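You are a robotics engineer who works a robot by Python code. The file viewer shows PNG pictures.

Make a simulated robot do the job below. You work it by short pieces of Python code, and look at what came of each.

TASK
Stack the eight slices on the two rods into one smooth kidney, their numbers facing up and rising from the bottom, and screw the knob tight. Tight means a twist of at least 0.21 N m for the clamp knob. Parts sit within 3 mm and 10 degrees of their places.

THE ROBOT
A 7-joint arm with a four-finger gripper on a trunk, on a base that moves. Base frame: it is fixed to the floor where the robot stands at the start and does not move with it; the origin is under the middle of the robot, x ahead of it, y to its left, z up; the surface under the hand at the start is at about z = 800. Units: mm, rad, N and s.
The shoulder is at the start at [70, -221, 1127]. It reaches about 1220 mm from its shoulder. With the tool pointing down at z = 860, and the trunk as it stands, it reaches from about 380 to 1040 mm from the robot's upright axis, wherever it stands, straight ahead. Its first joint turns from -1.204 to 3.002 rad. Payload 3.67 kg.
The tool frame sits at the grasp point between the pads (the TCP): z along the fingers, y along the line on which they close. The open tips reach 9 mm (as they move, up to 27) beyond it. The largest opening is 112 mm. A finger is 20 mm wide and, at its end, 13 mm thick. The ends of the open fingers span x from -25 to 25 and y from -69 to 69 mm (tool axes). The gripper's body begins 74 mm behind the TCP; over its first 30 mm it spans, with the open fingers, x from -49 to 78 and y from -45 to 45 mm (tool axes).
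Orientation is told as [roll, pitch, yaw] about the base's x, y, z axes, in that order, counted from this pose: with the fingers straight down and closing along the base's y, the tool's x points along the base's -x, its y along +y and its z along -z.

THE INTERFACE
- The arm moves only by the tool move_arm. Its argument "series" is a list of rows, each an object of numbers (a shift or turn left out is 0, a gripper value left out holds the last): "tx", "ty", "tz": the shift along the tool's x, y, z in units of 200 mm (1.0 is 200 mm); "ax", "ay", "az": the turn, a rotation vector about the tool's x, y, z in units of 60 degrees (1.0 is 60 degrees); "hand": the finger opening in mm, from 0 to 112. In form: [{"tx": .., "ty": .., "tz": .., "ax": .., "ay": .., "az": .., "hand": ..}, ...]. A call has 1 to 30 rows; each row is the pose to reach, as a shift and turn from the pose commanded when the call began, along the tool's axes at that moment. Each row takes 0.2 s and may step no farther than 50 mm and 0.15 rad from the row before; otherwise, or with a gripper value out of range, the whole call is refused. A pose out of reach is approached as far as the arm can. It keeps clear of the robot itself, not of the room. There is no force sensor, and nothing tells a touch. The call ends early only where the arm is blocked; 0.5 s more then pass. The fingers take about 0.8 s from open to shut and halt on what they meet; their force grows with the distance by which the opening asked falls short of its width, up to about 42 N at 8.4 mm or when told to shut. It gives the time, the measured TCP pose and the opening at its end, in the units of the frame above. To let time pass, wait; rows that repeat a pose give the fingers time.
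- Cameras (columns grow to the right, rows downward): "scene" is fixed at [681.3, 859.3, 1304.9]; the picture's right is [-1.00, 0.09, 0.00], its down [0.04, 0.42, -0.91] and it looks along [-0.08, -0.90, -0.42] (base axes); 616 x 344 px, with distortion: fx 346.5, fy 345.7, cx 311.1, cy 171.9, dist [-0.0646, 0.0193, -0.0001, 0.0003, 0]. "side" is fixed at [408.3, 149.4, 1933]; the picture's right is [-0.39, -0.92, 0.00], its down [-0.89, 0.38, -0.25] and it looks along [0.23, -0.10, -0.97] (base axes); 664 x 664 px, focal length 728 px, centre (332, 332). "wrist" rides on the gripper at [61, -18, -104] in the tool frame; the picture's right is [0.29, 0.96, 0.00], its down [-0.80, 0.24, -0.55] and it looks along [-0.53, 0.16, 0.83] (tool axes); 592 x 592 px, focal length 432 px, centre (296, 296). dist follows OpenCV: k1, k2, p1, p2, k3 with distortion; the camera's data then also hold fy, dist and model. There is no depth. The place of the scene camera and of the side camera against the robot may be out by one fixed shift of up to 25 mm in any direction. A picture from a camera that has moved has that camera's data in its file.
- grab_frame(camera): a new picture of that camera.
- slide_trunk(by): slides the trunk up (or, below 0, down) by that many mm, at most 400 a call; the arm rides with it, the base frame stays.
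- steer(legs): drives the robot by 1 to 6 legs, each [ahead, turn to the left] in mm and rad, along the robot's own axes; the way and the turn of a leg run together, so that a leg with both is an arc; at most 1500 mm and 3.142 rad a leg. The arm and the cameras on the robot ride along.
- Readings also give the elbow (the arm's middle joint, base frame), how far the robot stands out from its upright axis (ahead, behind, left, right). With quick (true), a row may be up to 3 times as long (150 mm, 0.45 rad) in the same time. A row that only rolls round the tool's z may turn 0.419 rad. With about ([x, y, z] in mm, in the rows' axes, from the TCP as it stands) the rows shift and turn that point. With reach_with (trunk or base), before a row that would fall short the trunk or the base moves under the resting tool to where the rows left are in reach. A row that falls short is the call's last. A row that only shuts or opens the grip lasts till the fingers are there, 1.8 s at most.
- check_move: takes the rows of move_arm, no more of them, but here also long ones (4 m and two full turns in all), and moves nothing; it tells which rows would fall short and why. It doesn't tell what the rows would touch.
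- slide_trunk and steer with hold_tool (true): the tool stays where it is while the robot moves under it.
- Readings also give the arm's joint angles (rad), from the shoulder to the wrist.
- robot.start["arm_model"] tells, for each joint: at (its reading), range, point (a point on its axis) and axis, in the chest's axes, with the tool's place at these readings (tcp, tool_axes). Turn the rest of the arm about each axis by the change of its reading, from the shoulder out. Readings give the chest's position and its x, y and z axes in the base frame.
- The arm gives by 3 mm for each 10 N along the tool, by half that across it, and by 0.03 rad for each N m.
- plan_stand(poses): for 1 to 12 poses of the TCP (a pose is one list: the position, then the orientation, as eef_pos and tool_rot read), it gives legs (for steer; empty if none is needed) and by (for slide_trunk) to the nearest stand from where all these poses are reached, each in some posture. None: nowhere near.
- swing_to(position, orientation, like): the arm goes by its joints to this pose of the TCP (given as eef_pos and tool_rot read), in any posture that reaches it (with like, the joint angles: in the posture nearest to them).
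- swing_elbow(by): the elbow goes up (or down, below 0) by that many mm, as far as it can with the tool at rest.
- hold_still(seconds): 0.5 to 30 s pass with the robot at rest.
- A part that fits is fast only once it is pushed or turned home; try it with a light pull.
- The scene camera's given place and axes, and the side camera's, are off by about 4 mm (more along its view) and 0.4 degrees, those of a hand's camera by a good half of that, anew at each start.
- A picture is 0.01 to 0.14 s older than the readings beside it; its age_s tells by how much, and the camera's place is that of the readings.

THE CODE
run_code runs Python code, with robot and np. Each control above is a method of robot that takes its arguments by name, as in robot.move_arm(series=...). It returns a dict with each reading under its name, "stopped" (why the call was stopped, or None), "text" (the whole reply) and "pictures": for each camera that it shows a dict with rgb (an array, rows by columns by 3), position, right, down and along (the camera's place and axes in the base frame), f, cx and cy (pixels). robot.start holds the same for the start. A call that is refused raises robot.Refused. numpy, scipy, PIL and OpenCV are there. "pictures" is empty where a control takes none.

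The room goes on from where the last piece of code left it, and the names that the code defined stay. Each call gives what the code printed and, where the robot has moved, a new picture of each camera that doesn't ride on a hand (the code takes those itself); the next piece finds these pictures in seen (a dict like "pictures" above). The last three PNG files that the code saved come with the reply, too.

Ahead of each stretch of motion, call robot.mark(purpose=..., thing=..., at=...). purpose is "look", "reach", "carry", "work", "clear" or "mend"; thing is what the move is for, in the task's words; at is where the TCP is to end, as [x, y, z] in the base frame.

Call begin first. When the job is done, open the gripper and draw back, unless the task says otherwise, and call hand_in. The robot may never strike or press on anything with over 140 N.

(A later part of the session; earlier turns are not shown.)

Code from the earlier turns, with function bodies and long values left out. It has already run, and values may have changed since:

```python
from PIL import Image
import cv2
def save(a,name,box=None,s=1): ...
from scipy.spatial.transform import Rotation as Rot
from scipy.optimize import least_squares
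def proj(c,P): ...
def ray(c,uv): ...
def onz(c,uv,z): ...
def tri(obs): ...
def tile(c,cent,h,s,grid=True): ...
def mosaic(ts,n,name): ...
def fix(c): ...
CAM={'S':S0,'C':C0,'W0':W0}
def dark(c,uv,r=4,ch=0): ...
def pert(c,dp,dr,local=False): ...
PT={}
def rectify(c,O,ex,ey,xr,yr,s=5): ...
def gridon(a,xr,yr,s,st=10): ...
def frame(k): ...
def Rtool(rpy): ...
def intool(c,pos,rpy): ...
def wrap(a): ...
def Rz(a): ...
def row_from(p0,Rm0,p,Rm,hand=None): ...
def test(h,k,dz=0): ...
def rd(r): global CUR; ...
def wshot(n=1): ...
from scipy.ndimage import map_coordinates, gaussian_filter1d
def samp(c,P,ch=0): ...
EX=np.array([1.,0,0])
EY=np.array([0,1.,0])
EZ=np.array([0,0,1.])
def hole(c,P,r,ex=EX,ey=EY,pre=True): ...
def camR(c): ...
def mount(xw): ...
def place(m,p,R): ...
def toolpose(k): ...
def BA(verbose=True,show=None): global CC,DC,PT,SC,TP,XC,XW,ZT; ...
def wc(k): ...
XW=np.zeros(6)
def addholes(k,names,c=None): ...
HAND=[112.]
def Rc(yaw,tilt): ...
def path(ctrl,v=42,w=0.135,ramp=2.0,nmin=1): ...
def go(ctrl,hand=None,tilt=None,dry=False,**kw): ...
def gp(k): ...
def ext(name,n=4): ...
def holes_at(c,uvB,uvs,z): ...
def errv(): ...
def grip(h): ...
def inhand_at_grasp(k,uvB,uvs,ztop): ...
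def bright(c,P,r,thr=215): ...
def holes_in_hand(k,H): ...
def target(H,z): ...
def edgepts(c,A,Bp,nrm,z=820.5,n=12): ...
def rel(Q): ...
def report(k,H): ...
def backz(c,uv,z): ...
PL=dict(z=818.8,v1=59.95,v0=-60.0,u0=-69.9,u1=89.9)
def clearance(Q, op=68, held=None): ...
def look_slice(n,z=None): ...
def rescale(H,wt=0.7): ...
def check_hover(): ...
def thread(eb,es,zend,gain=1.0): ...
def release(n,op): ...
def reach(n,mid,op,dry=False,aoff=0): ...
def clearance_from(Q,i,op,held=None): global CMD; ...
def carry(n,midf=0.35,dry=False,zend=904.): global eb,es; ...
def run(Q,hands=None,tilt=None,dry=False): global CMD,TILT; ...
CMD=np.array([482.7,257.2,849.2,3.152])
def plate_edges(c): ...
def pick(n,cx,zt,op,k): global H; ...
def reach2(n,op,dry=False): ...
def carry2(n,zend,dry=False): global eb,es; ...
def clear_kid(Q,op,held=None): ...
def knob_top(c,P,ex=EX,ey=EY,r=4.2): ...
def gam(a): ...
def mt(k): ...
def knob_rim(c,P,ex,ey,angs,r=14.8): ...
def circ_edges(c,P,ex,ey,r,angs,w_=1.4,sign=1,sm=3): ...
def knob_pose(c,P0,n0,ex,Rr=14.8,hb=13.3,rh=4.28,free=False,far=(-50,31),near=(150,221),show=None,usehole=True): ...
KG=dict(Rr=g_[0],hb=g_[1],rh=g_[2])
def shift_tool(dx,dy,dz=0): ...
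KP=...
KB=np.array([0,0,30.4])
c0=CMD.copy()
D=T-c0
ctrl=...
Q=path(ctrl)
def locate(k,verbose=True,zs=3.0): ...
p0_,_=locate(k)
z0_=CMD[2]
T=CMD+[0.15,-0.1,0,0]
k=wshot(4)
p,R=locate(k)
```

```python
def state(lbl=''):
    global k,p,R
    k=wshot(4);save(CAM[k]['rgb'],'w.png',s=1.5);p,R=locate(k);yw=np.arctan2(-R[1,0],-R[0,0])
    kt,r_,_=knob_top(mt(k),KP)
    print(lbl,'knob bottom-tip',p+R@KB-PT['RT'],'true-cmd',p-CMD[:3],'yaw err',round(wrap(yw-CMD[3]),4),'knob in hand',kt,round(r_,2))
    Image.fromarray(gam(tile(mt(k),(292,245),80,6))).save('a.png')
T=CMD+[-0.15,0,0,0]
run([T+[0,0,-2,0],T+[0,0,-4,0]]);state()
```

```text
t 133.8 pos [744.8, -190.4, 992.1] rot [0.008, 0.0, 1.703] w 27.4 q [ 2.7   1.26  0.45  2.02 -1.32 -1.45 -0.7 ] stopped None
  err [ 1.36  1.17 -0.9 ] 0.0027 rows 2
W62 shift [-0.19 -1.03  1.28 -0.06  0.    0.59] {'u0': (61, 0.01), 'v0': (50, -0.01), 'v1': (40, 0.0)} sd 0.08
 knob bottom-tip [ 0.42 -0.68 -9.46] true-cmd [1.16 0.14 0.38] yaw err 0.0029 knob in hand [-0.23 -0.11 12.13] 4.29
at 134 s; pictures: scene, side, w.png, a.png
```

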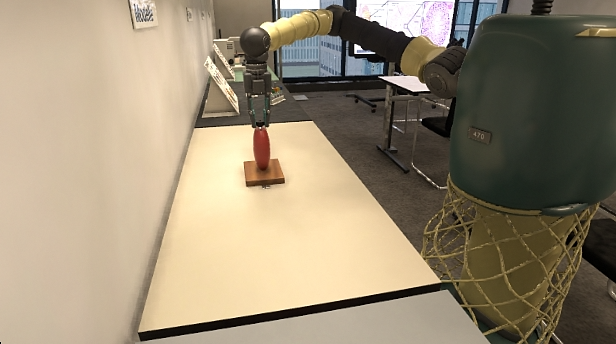

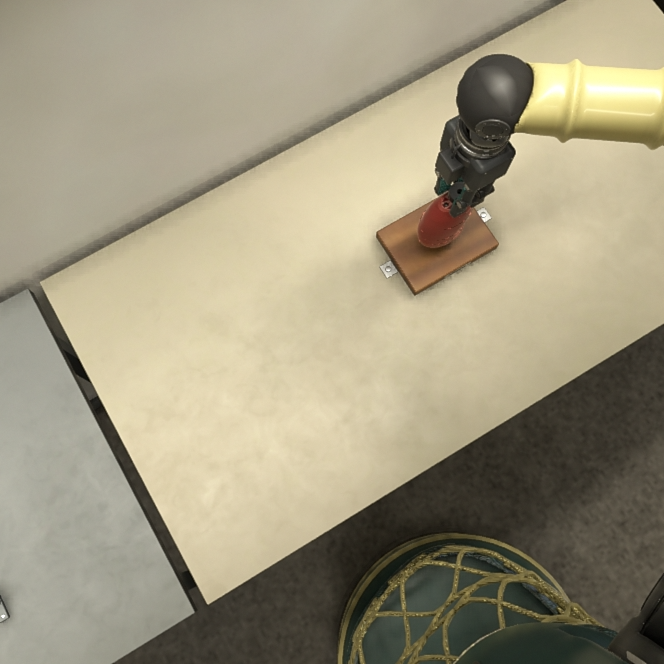

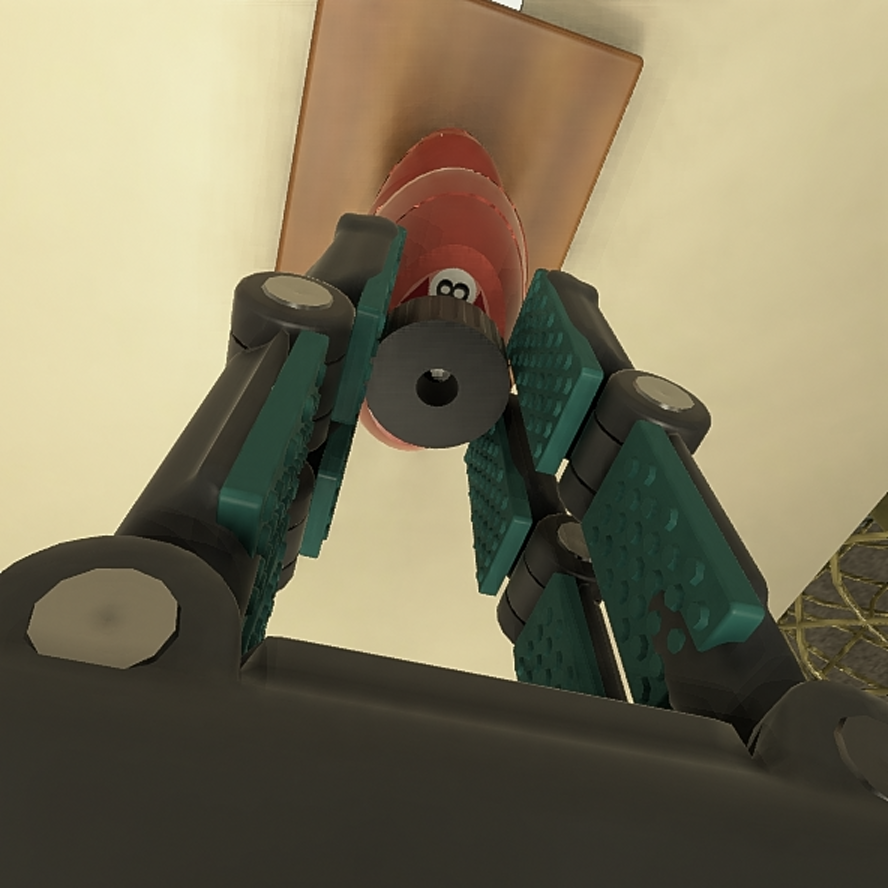

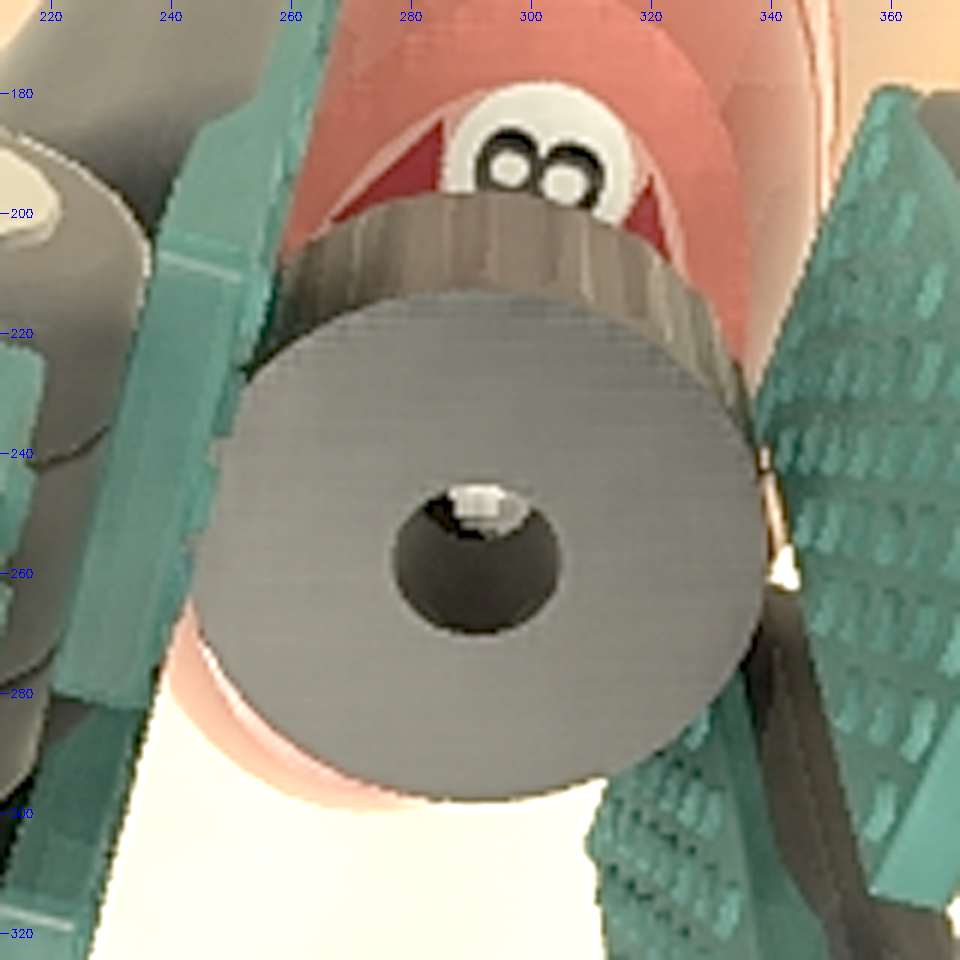

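```python
def roll_rows(ang,step=0.41,ramp=True):
    n=int(np.ceil(abs(ang)/step+(1 if ramp else 0)-1e-6));w=np.ones(n)
    if ramp and n>2: w[0]=w[-1]=0.5
    return np.cumsum(w)/w.sum()*ang
def screw(seq):
    # seq: list of ('z',dz) / ('roll',angle cw,step) / ('hand',opening); one call
    global CMD
    rows=[];dz=0;az=0
    for s in seq:
        if s[0]=='z': dz+=s[1];rows.append(dict(tz=-dz/200,az=az/np.radians(60)))
        elif s[0]=='hand': rows.append(dict(tz=-dz/200,az=az/np.radians(60),hand=float(s[1])));HAND[0]=s[1]
        else:
            for a in roll_rows(s[1],s[2]): rows.append(dict(tz=-dz/200,az=float(az+a)/np.radians(60)))
            az+=s[1]
    t=robot.check_move(series=rows)['text']
    if 'every row' not in t: print(t);raise RuntimeError('not in reach')
    r=robot.move_arm(series=rows);CMD=CMD+[0,0,dz,-az];rd(r)
    print('  err',np.array(r['eef_pos'])-CMD[:3],round(wrap(r['tool_rot'][2]-CMD[3]),4),'rows',len(rows),'elbow',r['elbow'],[l for l in r['text'].split('\n') if 'allow' in l])
    if r['stopped'] or 'short' in r['text']: print(r['text']);raise RuntimeError('stopped or short')
robot.mark(purpose='work',thing='clamp knob',at=[float(CMD[0]),float(CMD[1]),float(CMD[2]-1.8)])
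screw([('z',-1.8),('roll',3.3,0.3)]);state()
```

```text
t 136.8 pos [744.2, -190.1, 991.0] rot [0.001, 0.002, -1.605] w 27.4 q [ 2.8   1.18  0.28  2.02 -1.26 -1.34  2.58] stopped None
  err [ 0.76  1.47 -0.2 ] -0.0053 rows 13 elbow [450.7, -557.4, 1315.8] ["joints allow a turn about the tool's z of: [2.269, -5.585]"]
W63 shift [-0.28 -0.04  1.66  0.22  0.04  3.07] {'v0': (49, 0.01), 'v1': (50, 0.01)} sd 0.26
 knob bottom-tip [  0.02   0.68 -10.18] true-cmd [0.48 1.43 1.46] yaw err -0.0037 knob in hand [-0.27  0.05 12.13] 4.25
at 137 s; pictures: scene, side, w.png, a.png
```

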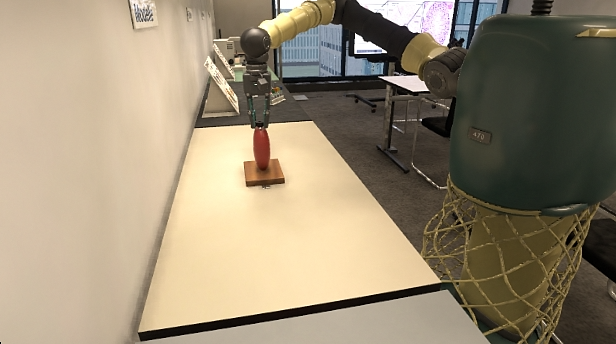

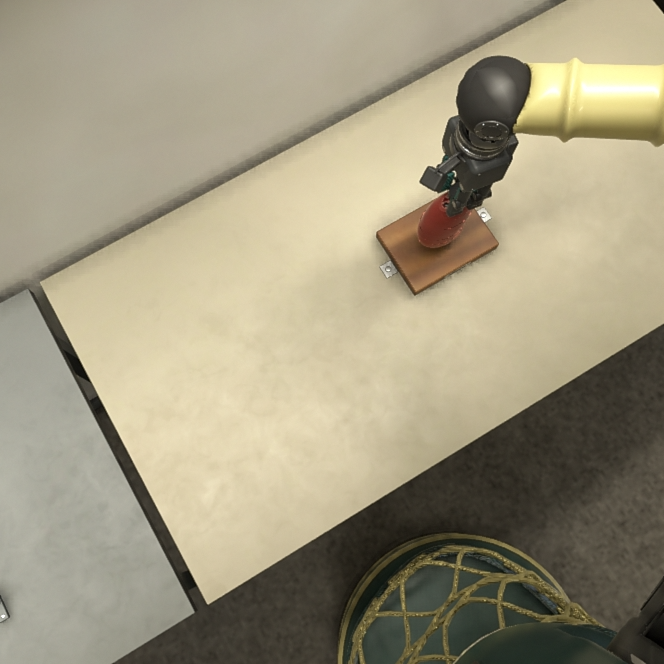

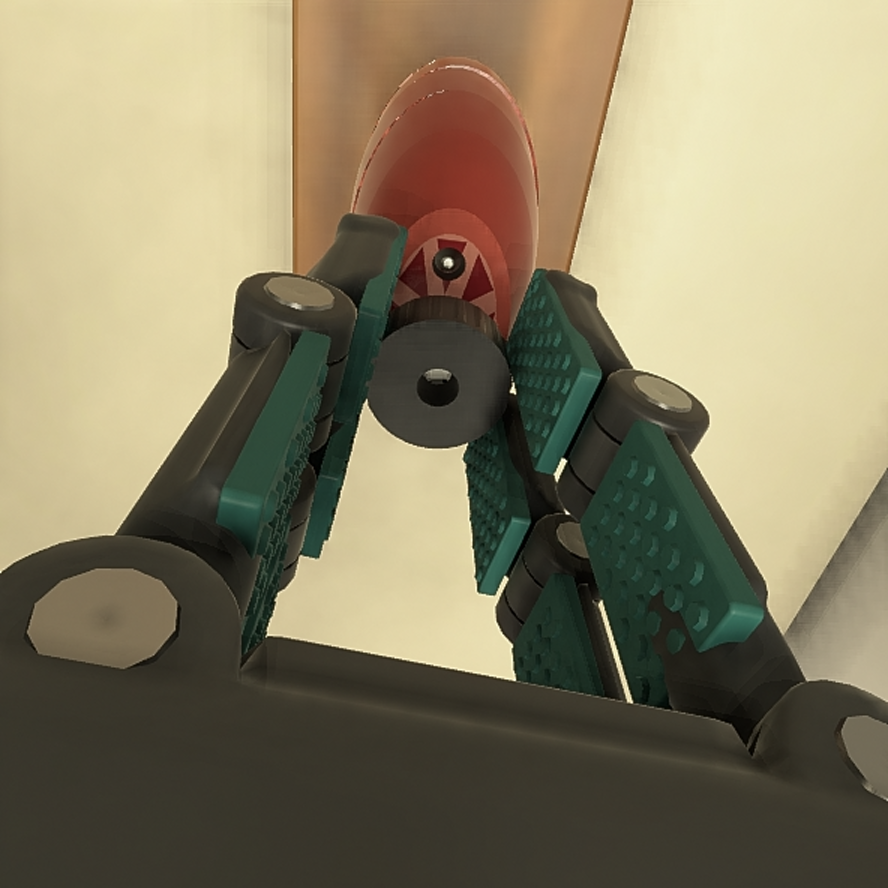

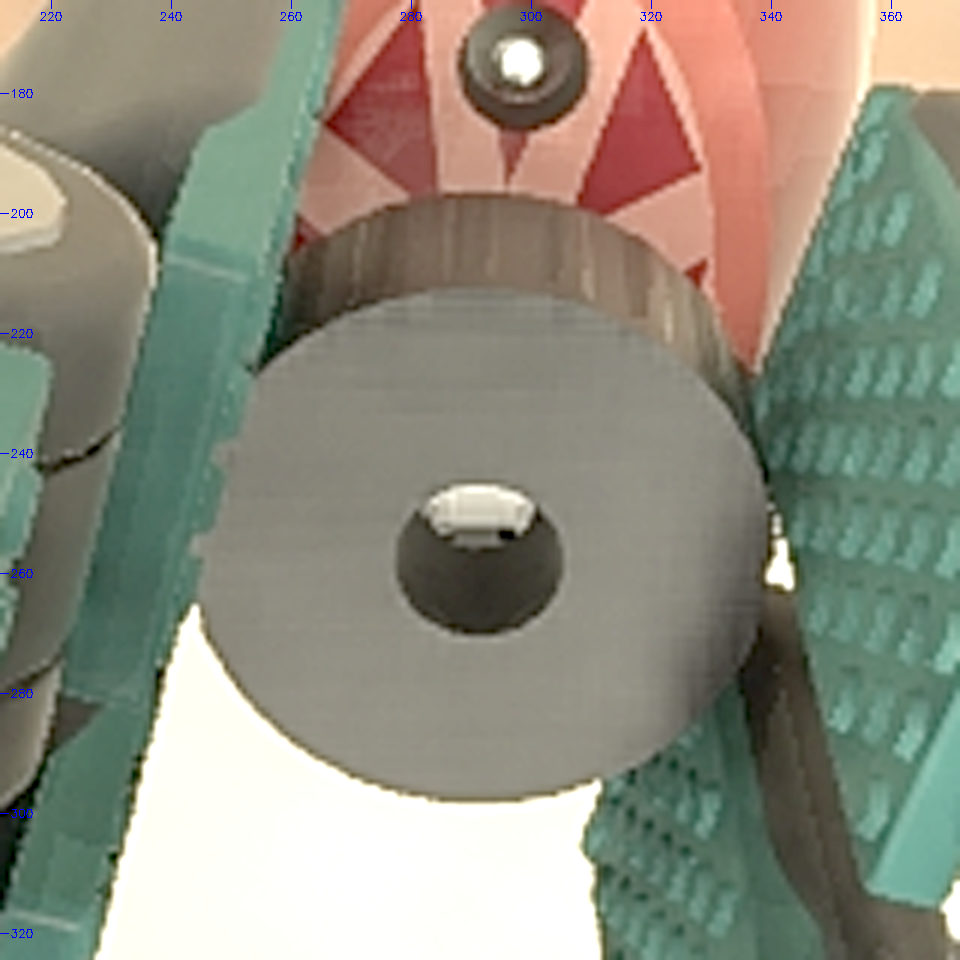

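```python
def rod_gauge(k):
    # height of the rod's flat top in tool z, from its far edge seen in the knob's hole
    m=mt(k);kt,r_,_=knob_top(m,KP);uv=proj(m,kt)[0];col=m['rgb'][:,int(round(uv[0]))-2:int(round(uv[0]))+3].astype(float).mean((1,2))
    v0=int(uv[1])-13;return np.round(uv,2),col[v0:v0+26].round().astype(int),v0
for kk in('W62','W63'): print(kk,*rod_gauge(kk))
screw([('hand',38),('roll',-5.35,0.41)])
k=wshot(3);p,R=locate(k);kt,r_,_=knob_top(mt(k),KP+[0,0,0.5]);print('open: knob in hand',kt,r_,p-CMD[:3]);print(k,*rod_gauge(k))
Image.fromarray(gam(tile(mt(k),(292,245),80,6))).save('b.png')
if np.hypot(*kt[:2])<2.0:
    screw([('hand',25),('roll',5.35,0.41)]);state();print(k,*rod_gauge(k))
```

```text
W62 [290.94 258.44] [ 51 137 118 104  97  98  39  55  16   6  13  12  11  11  10  10   9   9   9   8   8   8   8   8   6   9] 245
W63 [291.41 258.69] [ 50 165 133 127 115 106 115  78  27  37  43  13  10  11  11  11  10  10   9  10  10   9  10  11   9  11] 245
t 140.9 pos [743.8, -189.9, 990.7] rot [-0.005, 0.002, -2.529] w 37.5 q [ 2.61  1.31  0.58  2.02 -1.36 -1.5  -2.74] stopped None
  err [ 0.36  1.67 -0.5 ] 0.0039 rows 16 elbow [459.8, -578.1, 1241.1] ["joints allow a turn about the tool's z of: [6.283, -0.175]"]
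W64 shift [-0.08  0.13  1.65  0.02  0.    1.65] {'u0': (47, 0.01), 'v0': (50, -0.01), 'v1': (25, -0.0)} sd 0.04
open: knob in hand [-0.1   0.86 12.63] 4.325839644042459 [0.28 1.8  1.15]
W64 [294.09 258.11] [26  4  9  8  7  7  7  6  6  4  7 10  9  9  8  8  8  7  7  6  7  7  8  9  8 11] 245
t 144.8 pos [744.2, -189.6, 990.4] rot [0.001, 0.002, -1.605] w 27.7 q [ 2.8   1.18  0.28  2.03 -1.27 -1.34  2.58] stopped None
  err [ 0.76  1.97 -0.8 ] -0.0053 rows 16 elbow [451.2, -560.0, 1308.2] ["joints allow a turn about the tool's z of: [2.269, -5.585]"]
W65 shift [-0.38 -0.05  0.19 -0.07  0.01  0.34] {'v0': (49, -0.02), 'v1': (49, -0.02)} sd 0.11
 knob bottom-tip [ -0.07   1.16 -12.25] true-cmd [ 0.37  1.92 -0.61] yaw err -0.0047 knob in hand [-0.54  0.13 12.13] 4.22
W65 [291.37 259.5 ] [204 234 221 217 210 193 186 139 119 141 100 113  32   6  11  11  11  11  10  10  11  11  12  12   9  30] 246
at 145 s; pictures: scene, side, b.png, w.png, a.png
```

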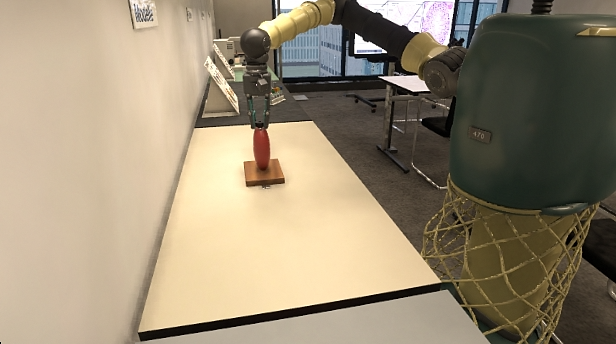

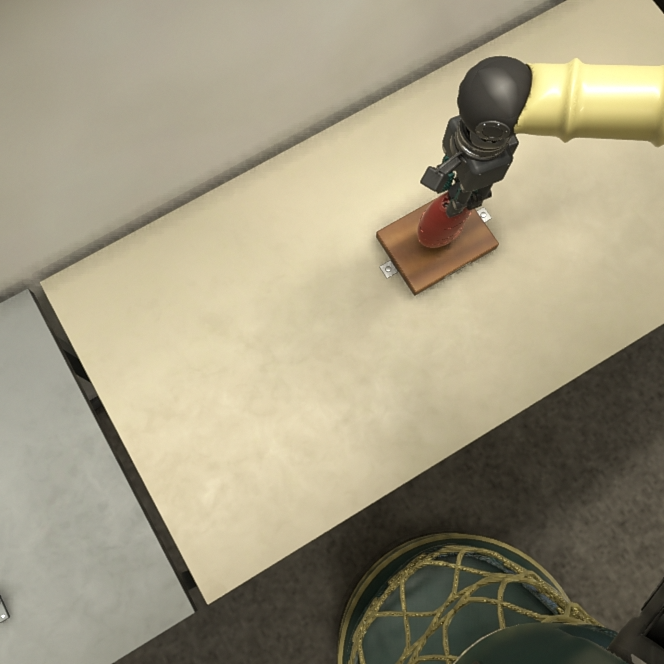

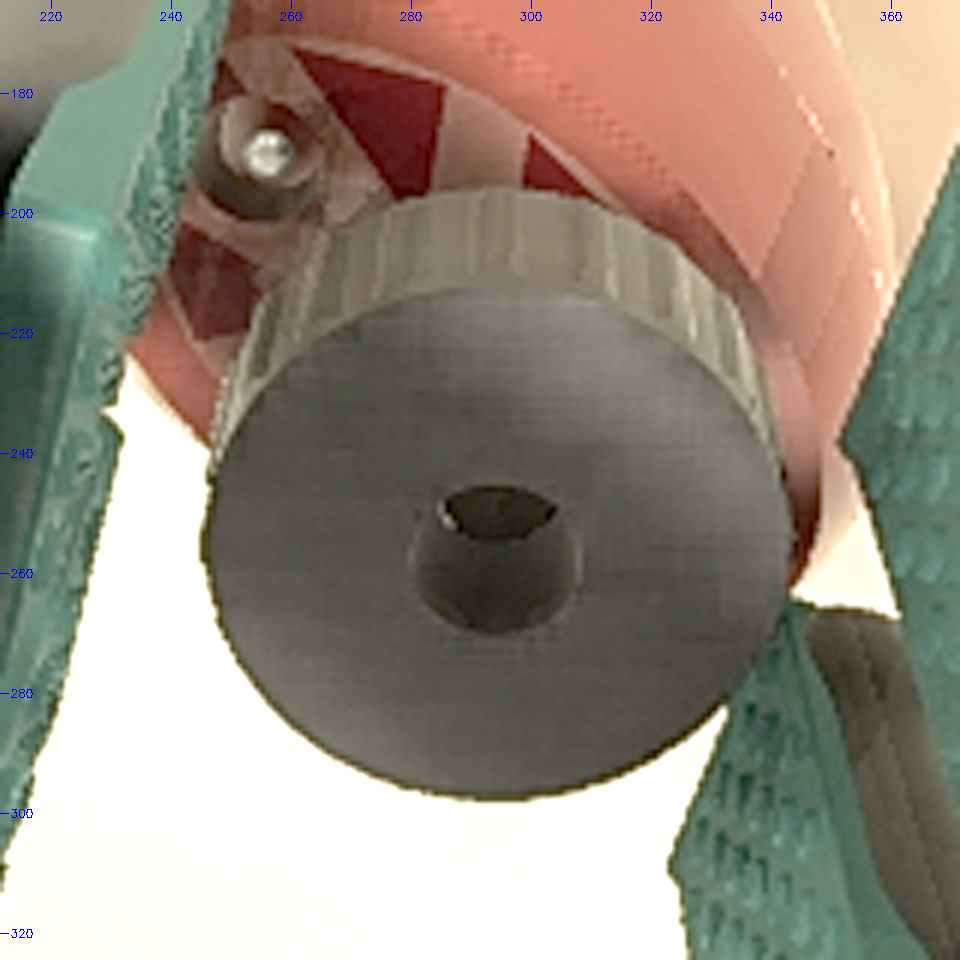

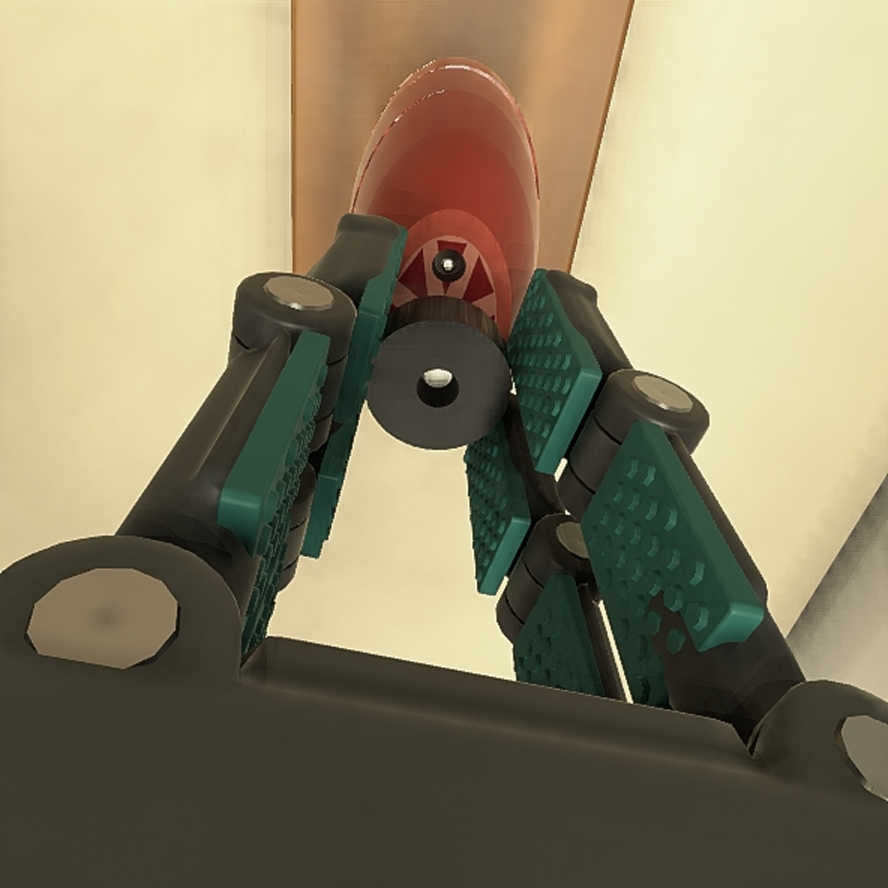

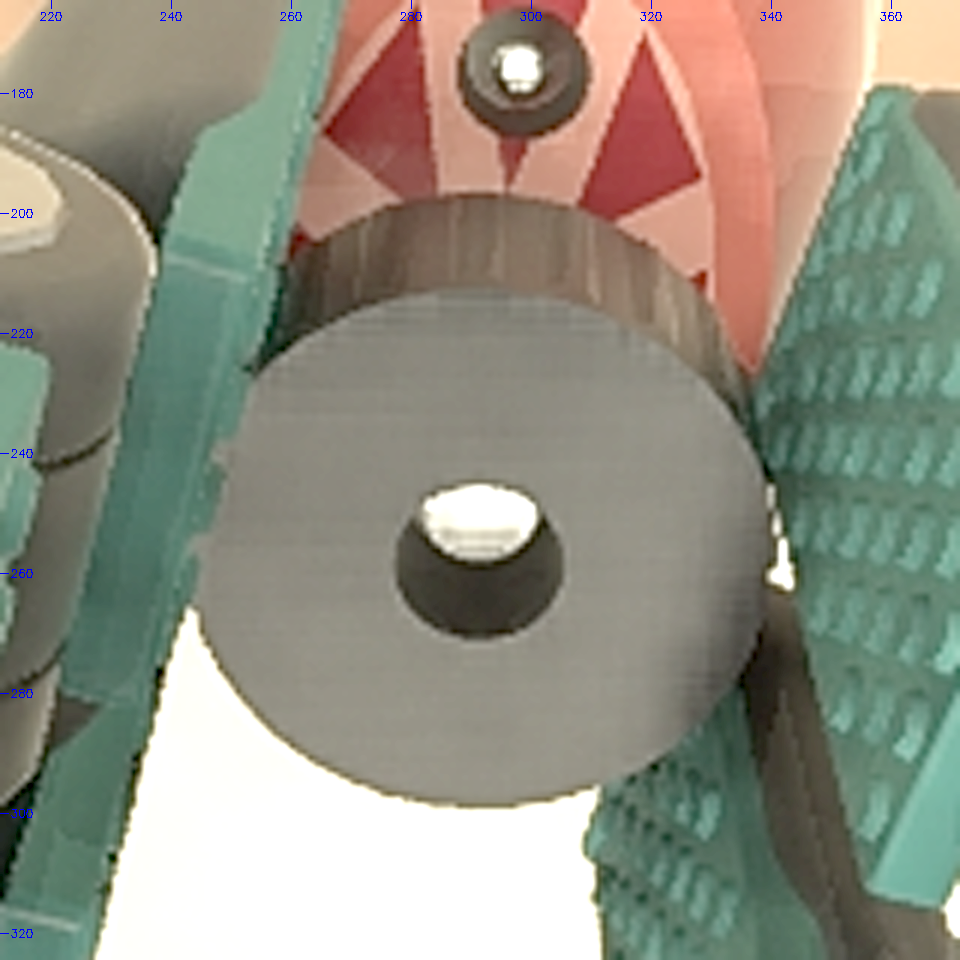

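```python
def knurl(k):
    m=mt(k);kt,r_,_=knob_top(m,KP);an=np.radians(np.arange(-40,70,0.25));hs=np.linspace(1.5,11.5,40)
    Pk=kt+14.8*(np.cos(an)[None,:,None]*EX+np.sin(an)[None,:,None]*EY)+hs[:,None,None]*EZ
    g=samp(m,Pk,None);return g,kt
def show_knurl(ks,name='c.png'):
    ims=[];prof=[]
    for kk in ks:
        g,kt=knurl(kk);pr=g.mean(0);pr=pr/gaussian_filter1d(pr,24)-1;prof.append(pr)
        gg=g/gaussian_filter1d(g.mean(0),24)[None,:];ims.append(np.clip(128+300*(gg-1),0,255));ims.append(np.zeros((3,g.shape[1])))
    Image.fromarray(cv2.resize(np.vstack(ims).astype(np.uint8),None,fx=3,fy=3,interpolation=cv2.INTER_CUBIC)).save(name)
    for a,b,kk in zip(prof[:-1],prof[1:],ks[1:]):
        sh=np.arange(-45,46);cc=[np.corrcoef(a[50:-50],b[50+s:len(b)-50+s])[0,1] for s in sh];print(kk,'knurl shift deg',sh[np.argmax(cc)]*0.25,round(max(cc),2))
def stroke(ang=5.35,op=25,back=5.35):
    screw([('hand',38),('roll',-back,0.41),('hand',op)]);ka=wshot(4)
    screw([('roll',ang,0.41)]);state();print(k,*rod_gauge(k));show_knurl([ka,k]);return ka
ka=stroke()
```

```text
t 149.1 pos [744.0, -191.2, 991.4] rot [-0.002, -0.001, -2.53] w 28.0 q [ 2.6   1.31  0.58  2.02 -1.36 -1.5  -2.74] stopped None
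  err [0.56 0.37 0.2 ] 0.0029 rows 17 elbow [461.1, -580.9, 1238.9] ["joints allow a turn about the tool's z of: [6.283, -0.175]"]
t 152.5 pos [745.1, -191.5, 990.5] rot [0.002, -0.004, -1.603] w 27.7 q [ 2.8   1.18  0.29  2.02 -1.27 -1.35  2.58] stopped None
  err [ 1.66  0.07 -0.7 ] -0.0033 rows 15 elbow [451.1, -559.2, 1309.9] ["joints allow a turn about the tool's z of: [2.269, -5.585]"]
W67 shift [-1.12 -0.13 -0.04  0.09  0.06  2.53] {'v0': (49, -0.01), 'v1': (50, 0.01)} sd 0.08
 knob bottom-tip [  0.06  -0.98 -12.38] true-cmd [ 0.54 -0.06 -0.74] yaw err -0.0013 knob in hand [ 0.38 -0.09 12.13] 4.25
W67 [291.57 256.78] [ 59 243 240 229 229 228 227 222 215 208 171 174 157 164  93  12   8  11  10  10   9  10  11  11  10  10] 243
W67 knurl shift deg 0.0 0.95
at 152 s; pictures: scene, side, w.png, a.png, c.png
```

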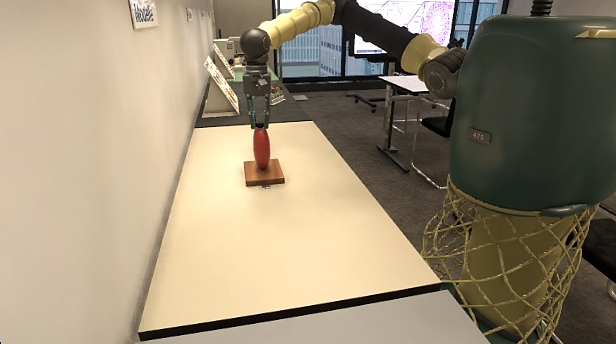

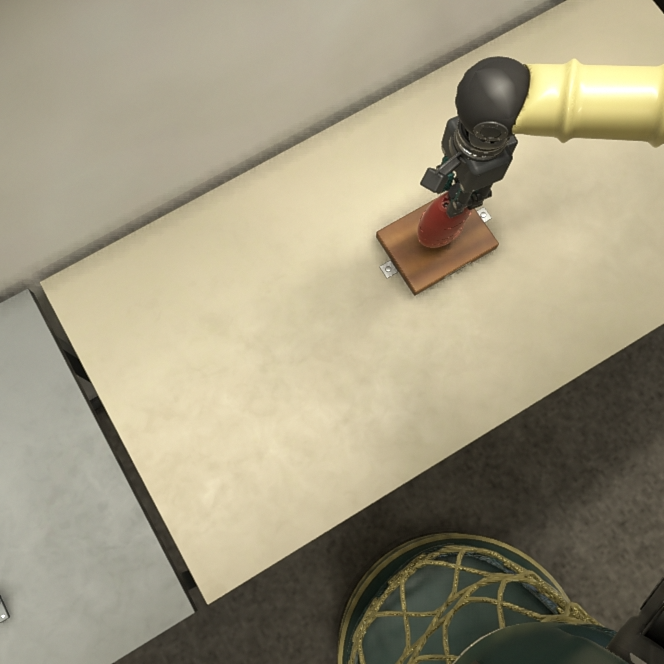

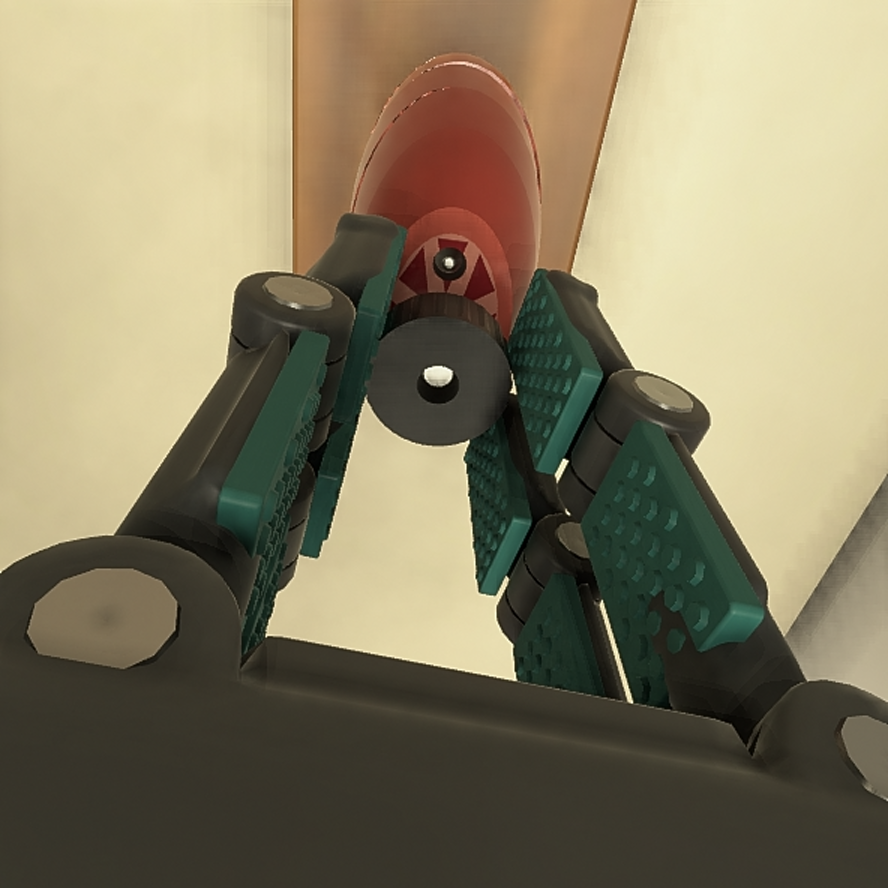

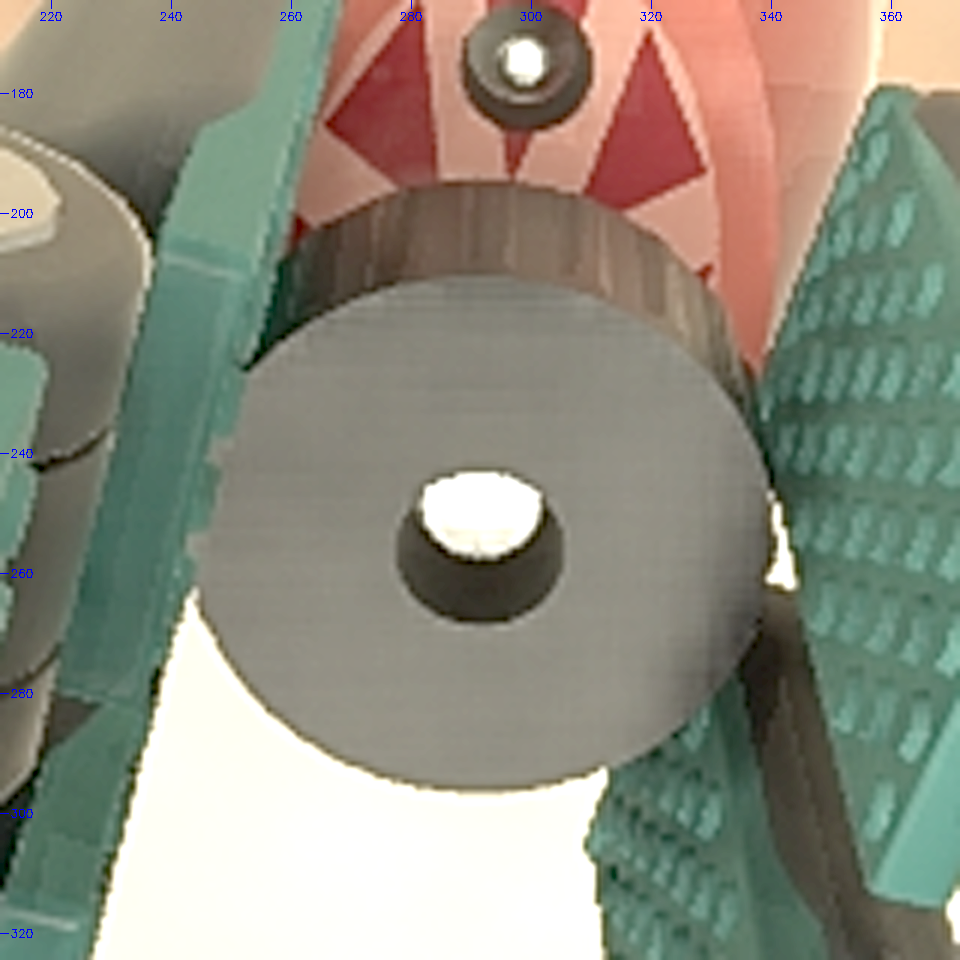

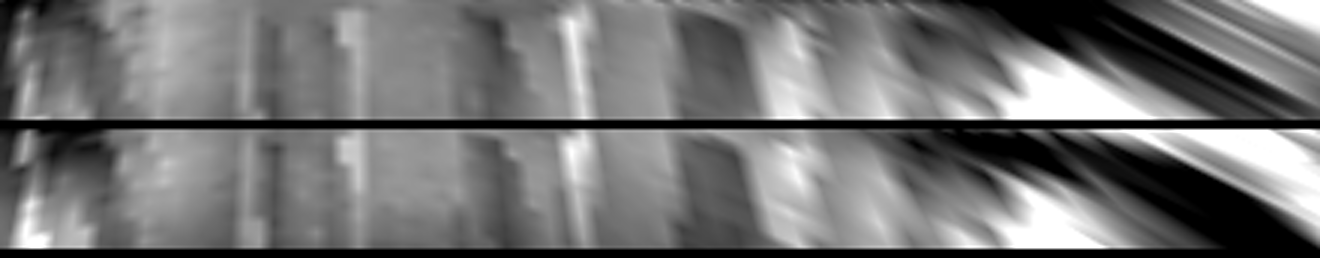

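```python
def knurl(k):
    m=mt(k);kt,r_,_=knob_top(m,KP);an=np.radians(np.arange(-62,28,0.25));hs=np.linspace(1.5,11.0,40)
    Pk=kt+14.8*(np.cos(an)[None,:,None]*EX+np.sin(an)[None,:,None]*EY)+hs[:,None,None]*EZ
    return samp(m,Pk,None),kt
screw([('hand',38),('roll',-5.35,0.41),('hand',25)]);ka=wshot(4)
screw([('roll',3.0,0.35)]);state();print(k,*rod_gauge(k));show_knurl([ka,k])
```

```text
t 156.8 pos [745.2, -191.8, 991.3] rot [-0.004, 0.0, -2.528] w 27.7 q [ 2.58  1.32  0.6   2.02 -1.37 -1.5  -2.74] stopped None
  err [ 1.76 -0.23  0.1 ] 0.0049 rows 17 elbow [462.1, -580.3, 1238.6] ["joints allow a turn about the tool's z of: [5.76, -0.175]"]
t 159.2 pos [745.6, -191.4, 990.8] rot [0.0, 0.0, 0.749] w 27.7 q [ 2.69  1.27  0.45  2.02 -1.33 -1.44  0.26] stopped None
  err [ 2.16  0.17 -0.4 ] -0.0013 rows 10 elbow [457.5, -570.7, 1265.3] ["joints allow a turn about the tool's z of: [2.793, -3.142]"]
W69 shift [-1.64  0.78 -0.08  0.06  0.06  2.06] {'u0': (62, -0.01), 'v0': (26, 0.0), 'v1': (60, -0.01)} sd 0.08
 knob bottom-tip [  0.02   0.16 -12.12] true-cmd [ 0.52  0.95 -0.48] yaw err 0.001 knob in hand [ 0.95 -0.29 12.13] 4.06
W69 [291.46 255.02] [52 43 38 35 32 34 54 48 56 55 54 57 62 72 27  3  6  6  7  6  7  8  9  8  7 31] 242
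W69 knurl shift deg 0.0 0.71
at 159 s; pictures: scene, side, w.png, a.png, c.png
```

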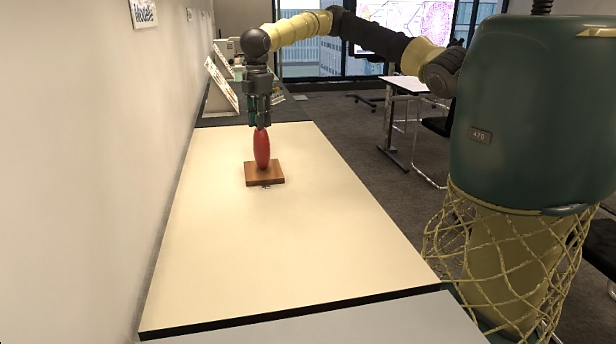

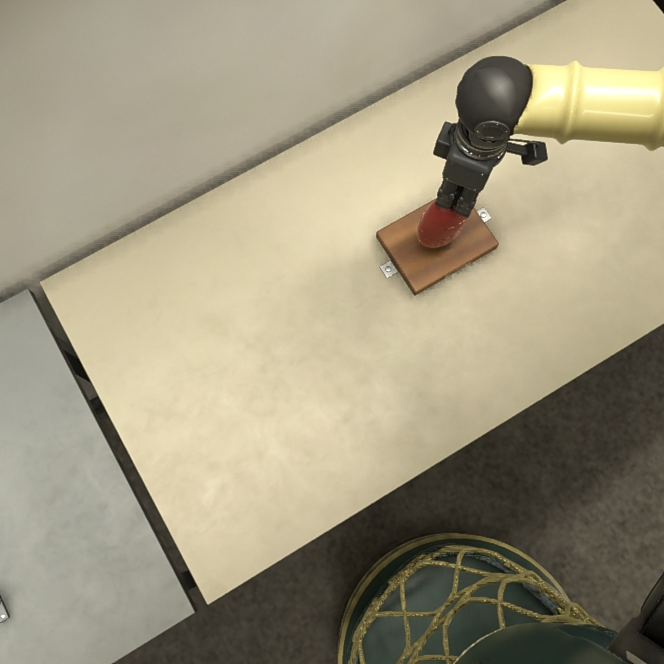

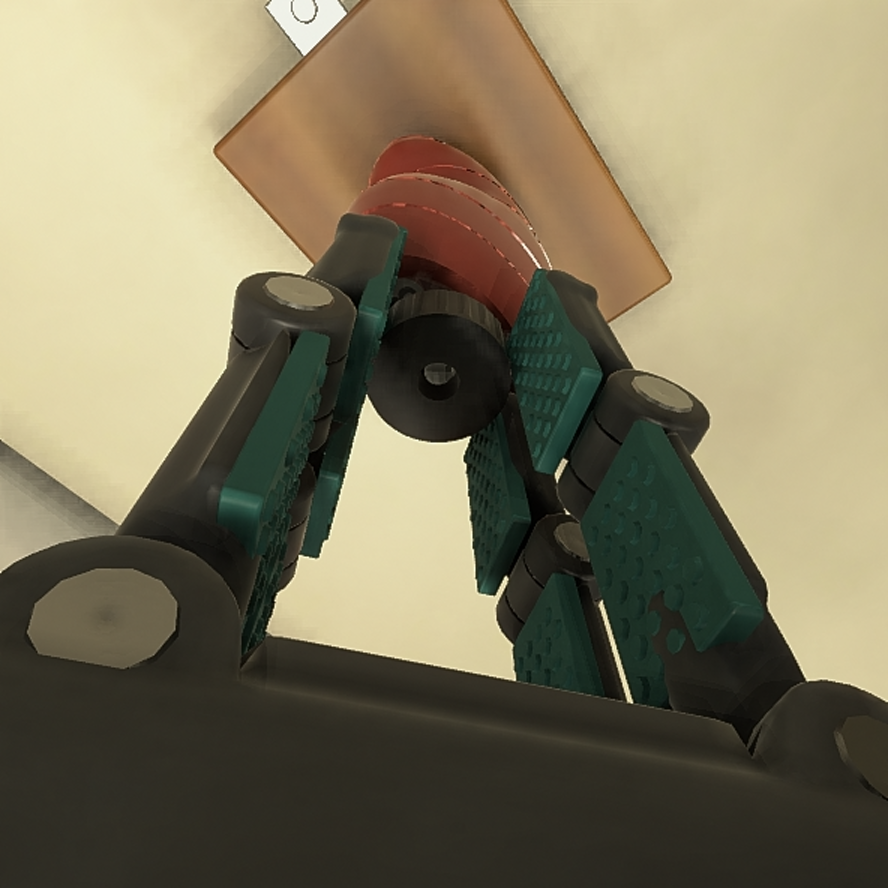

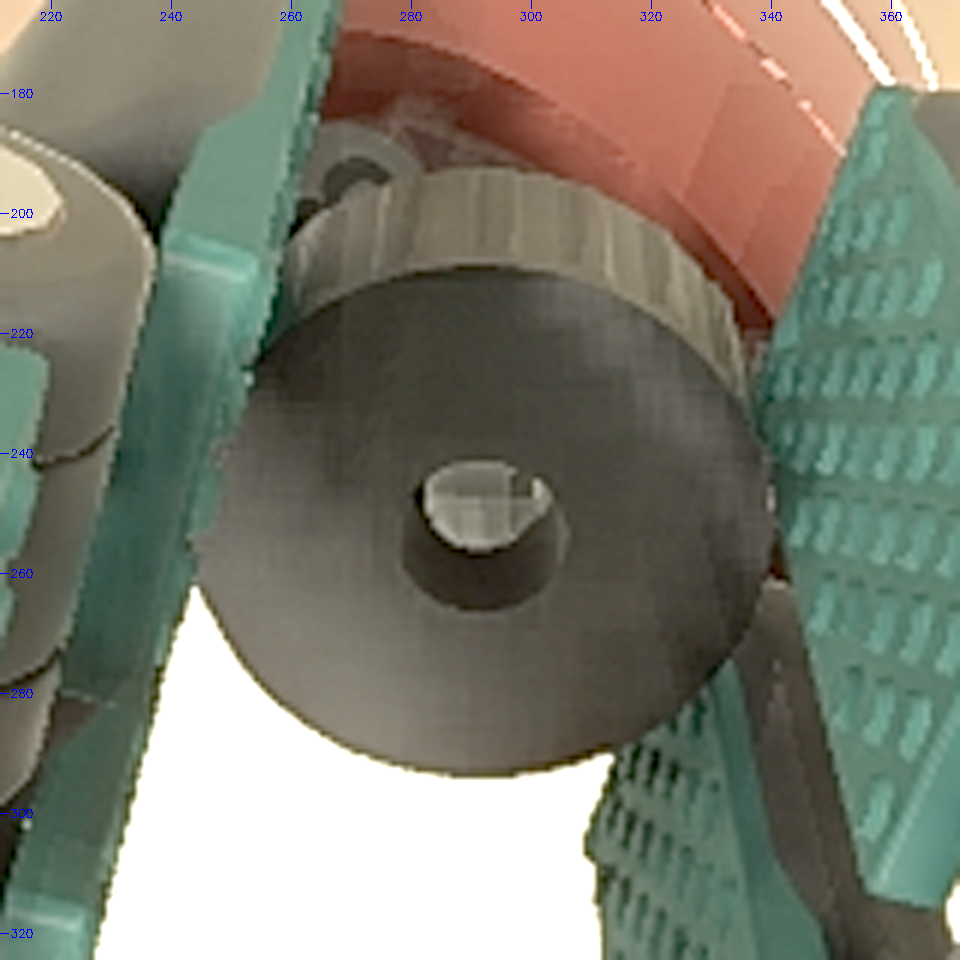

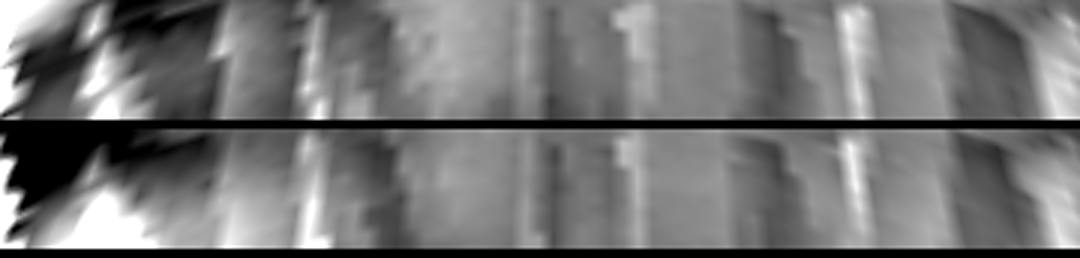

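```python
kb=k
screw([('roll',2.35,0.3)]);state();print(k,*rod_gauge(k));show_knurl([ka,kb,k])
```

```text
t 161.4 pos [744.0, -190.8, 989.7] rot [0.0, -0.003, -1.608] w 27.1 q [ 2.79  1.18  0.3   2.02 -1.28 -1.35  2.59] stopped None
  err [ 0.56  0.77 -1.5 ] -0.0083 rows 9 elbow [456.0, -558.6, 1310.8] ["joints allow a turn about the tool's z of: [2.269, -5.585]"]
W70 shift [0.   0.   1.11 0.03 0.   4.23] {'v0': (49, -0.02), 'v1': (49, -0.02)} sd 0.09
 knob bottom-tip [  0.05  -0.11 -12.03] true-cmd [ 0.56  0.77 -0.39] yaw err -0.0042 knob in hand [ 1.06 -0.24 12.13] 4.22
W70 [291.71 254.75] [ 54 198 240 229 234 229 229 229 232 230 225 224 196 203 195 216  90   9   9  10  10  10  11  11  10   9] 241
W69 knurl shift deg 0.0 0.71
W70 knurl shift deg -0.75 0.9
at 161 s; pictures: scene, side, w.png, a.png, c.png
```

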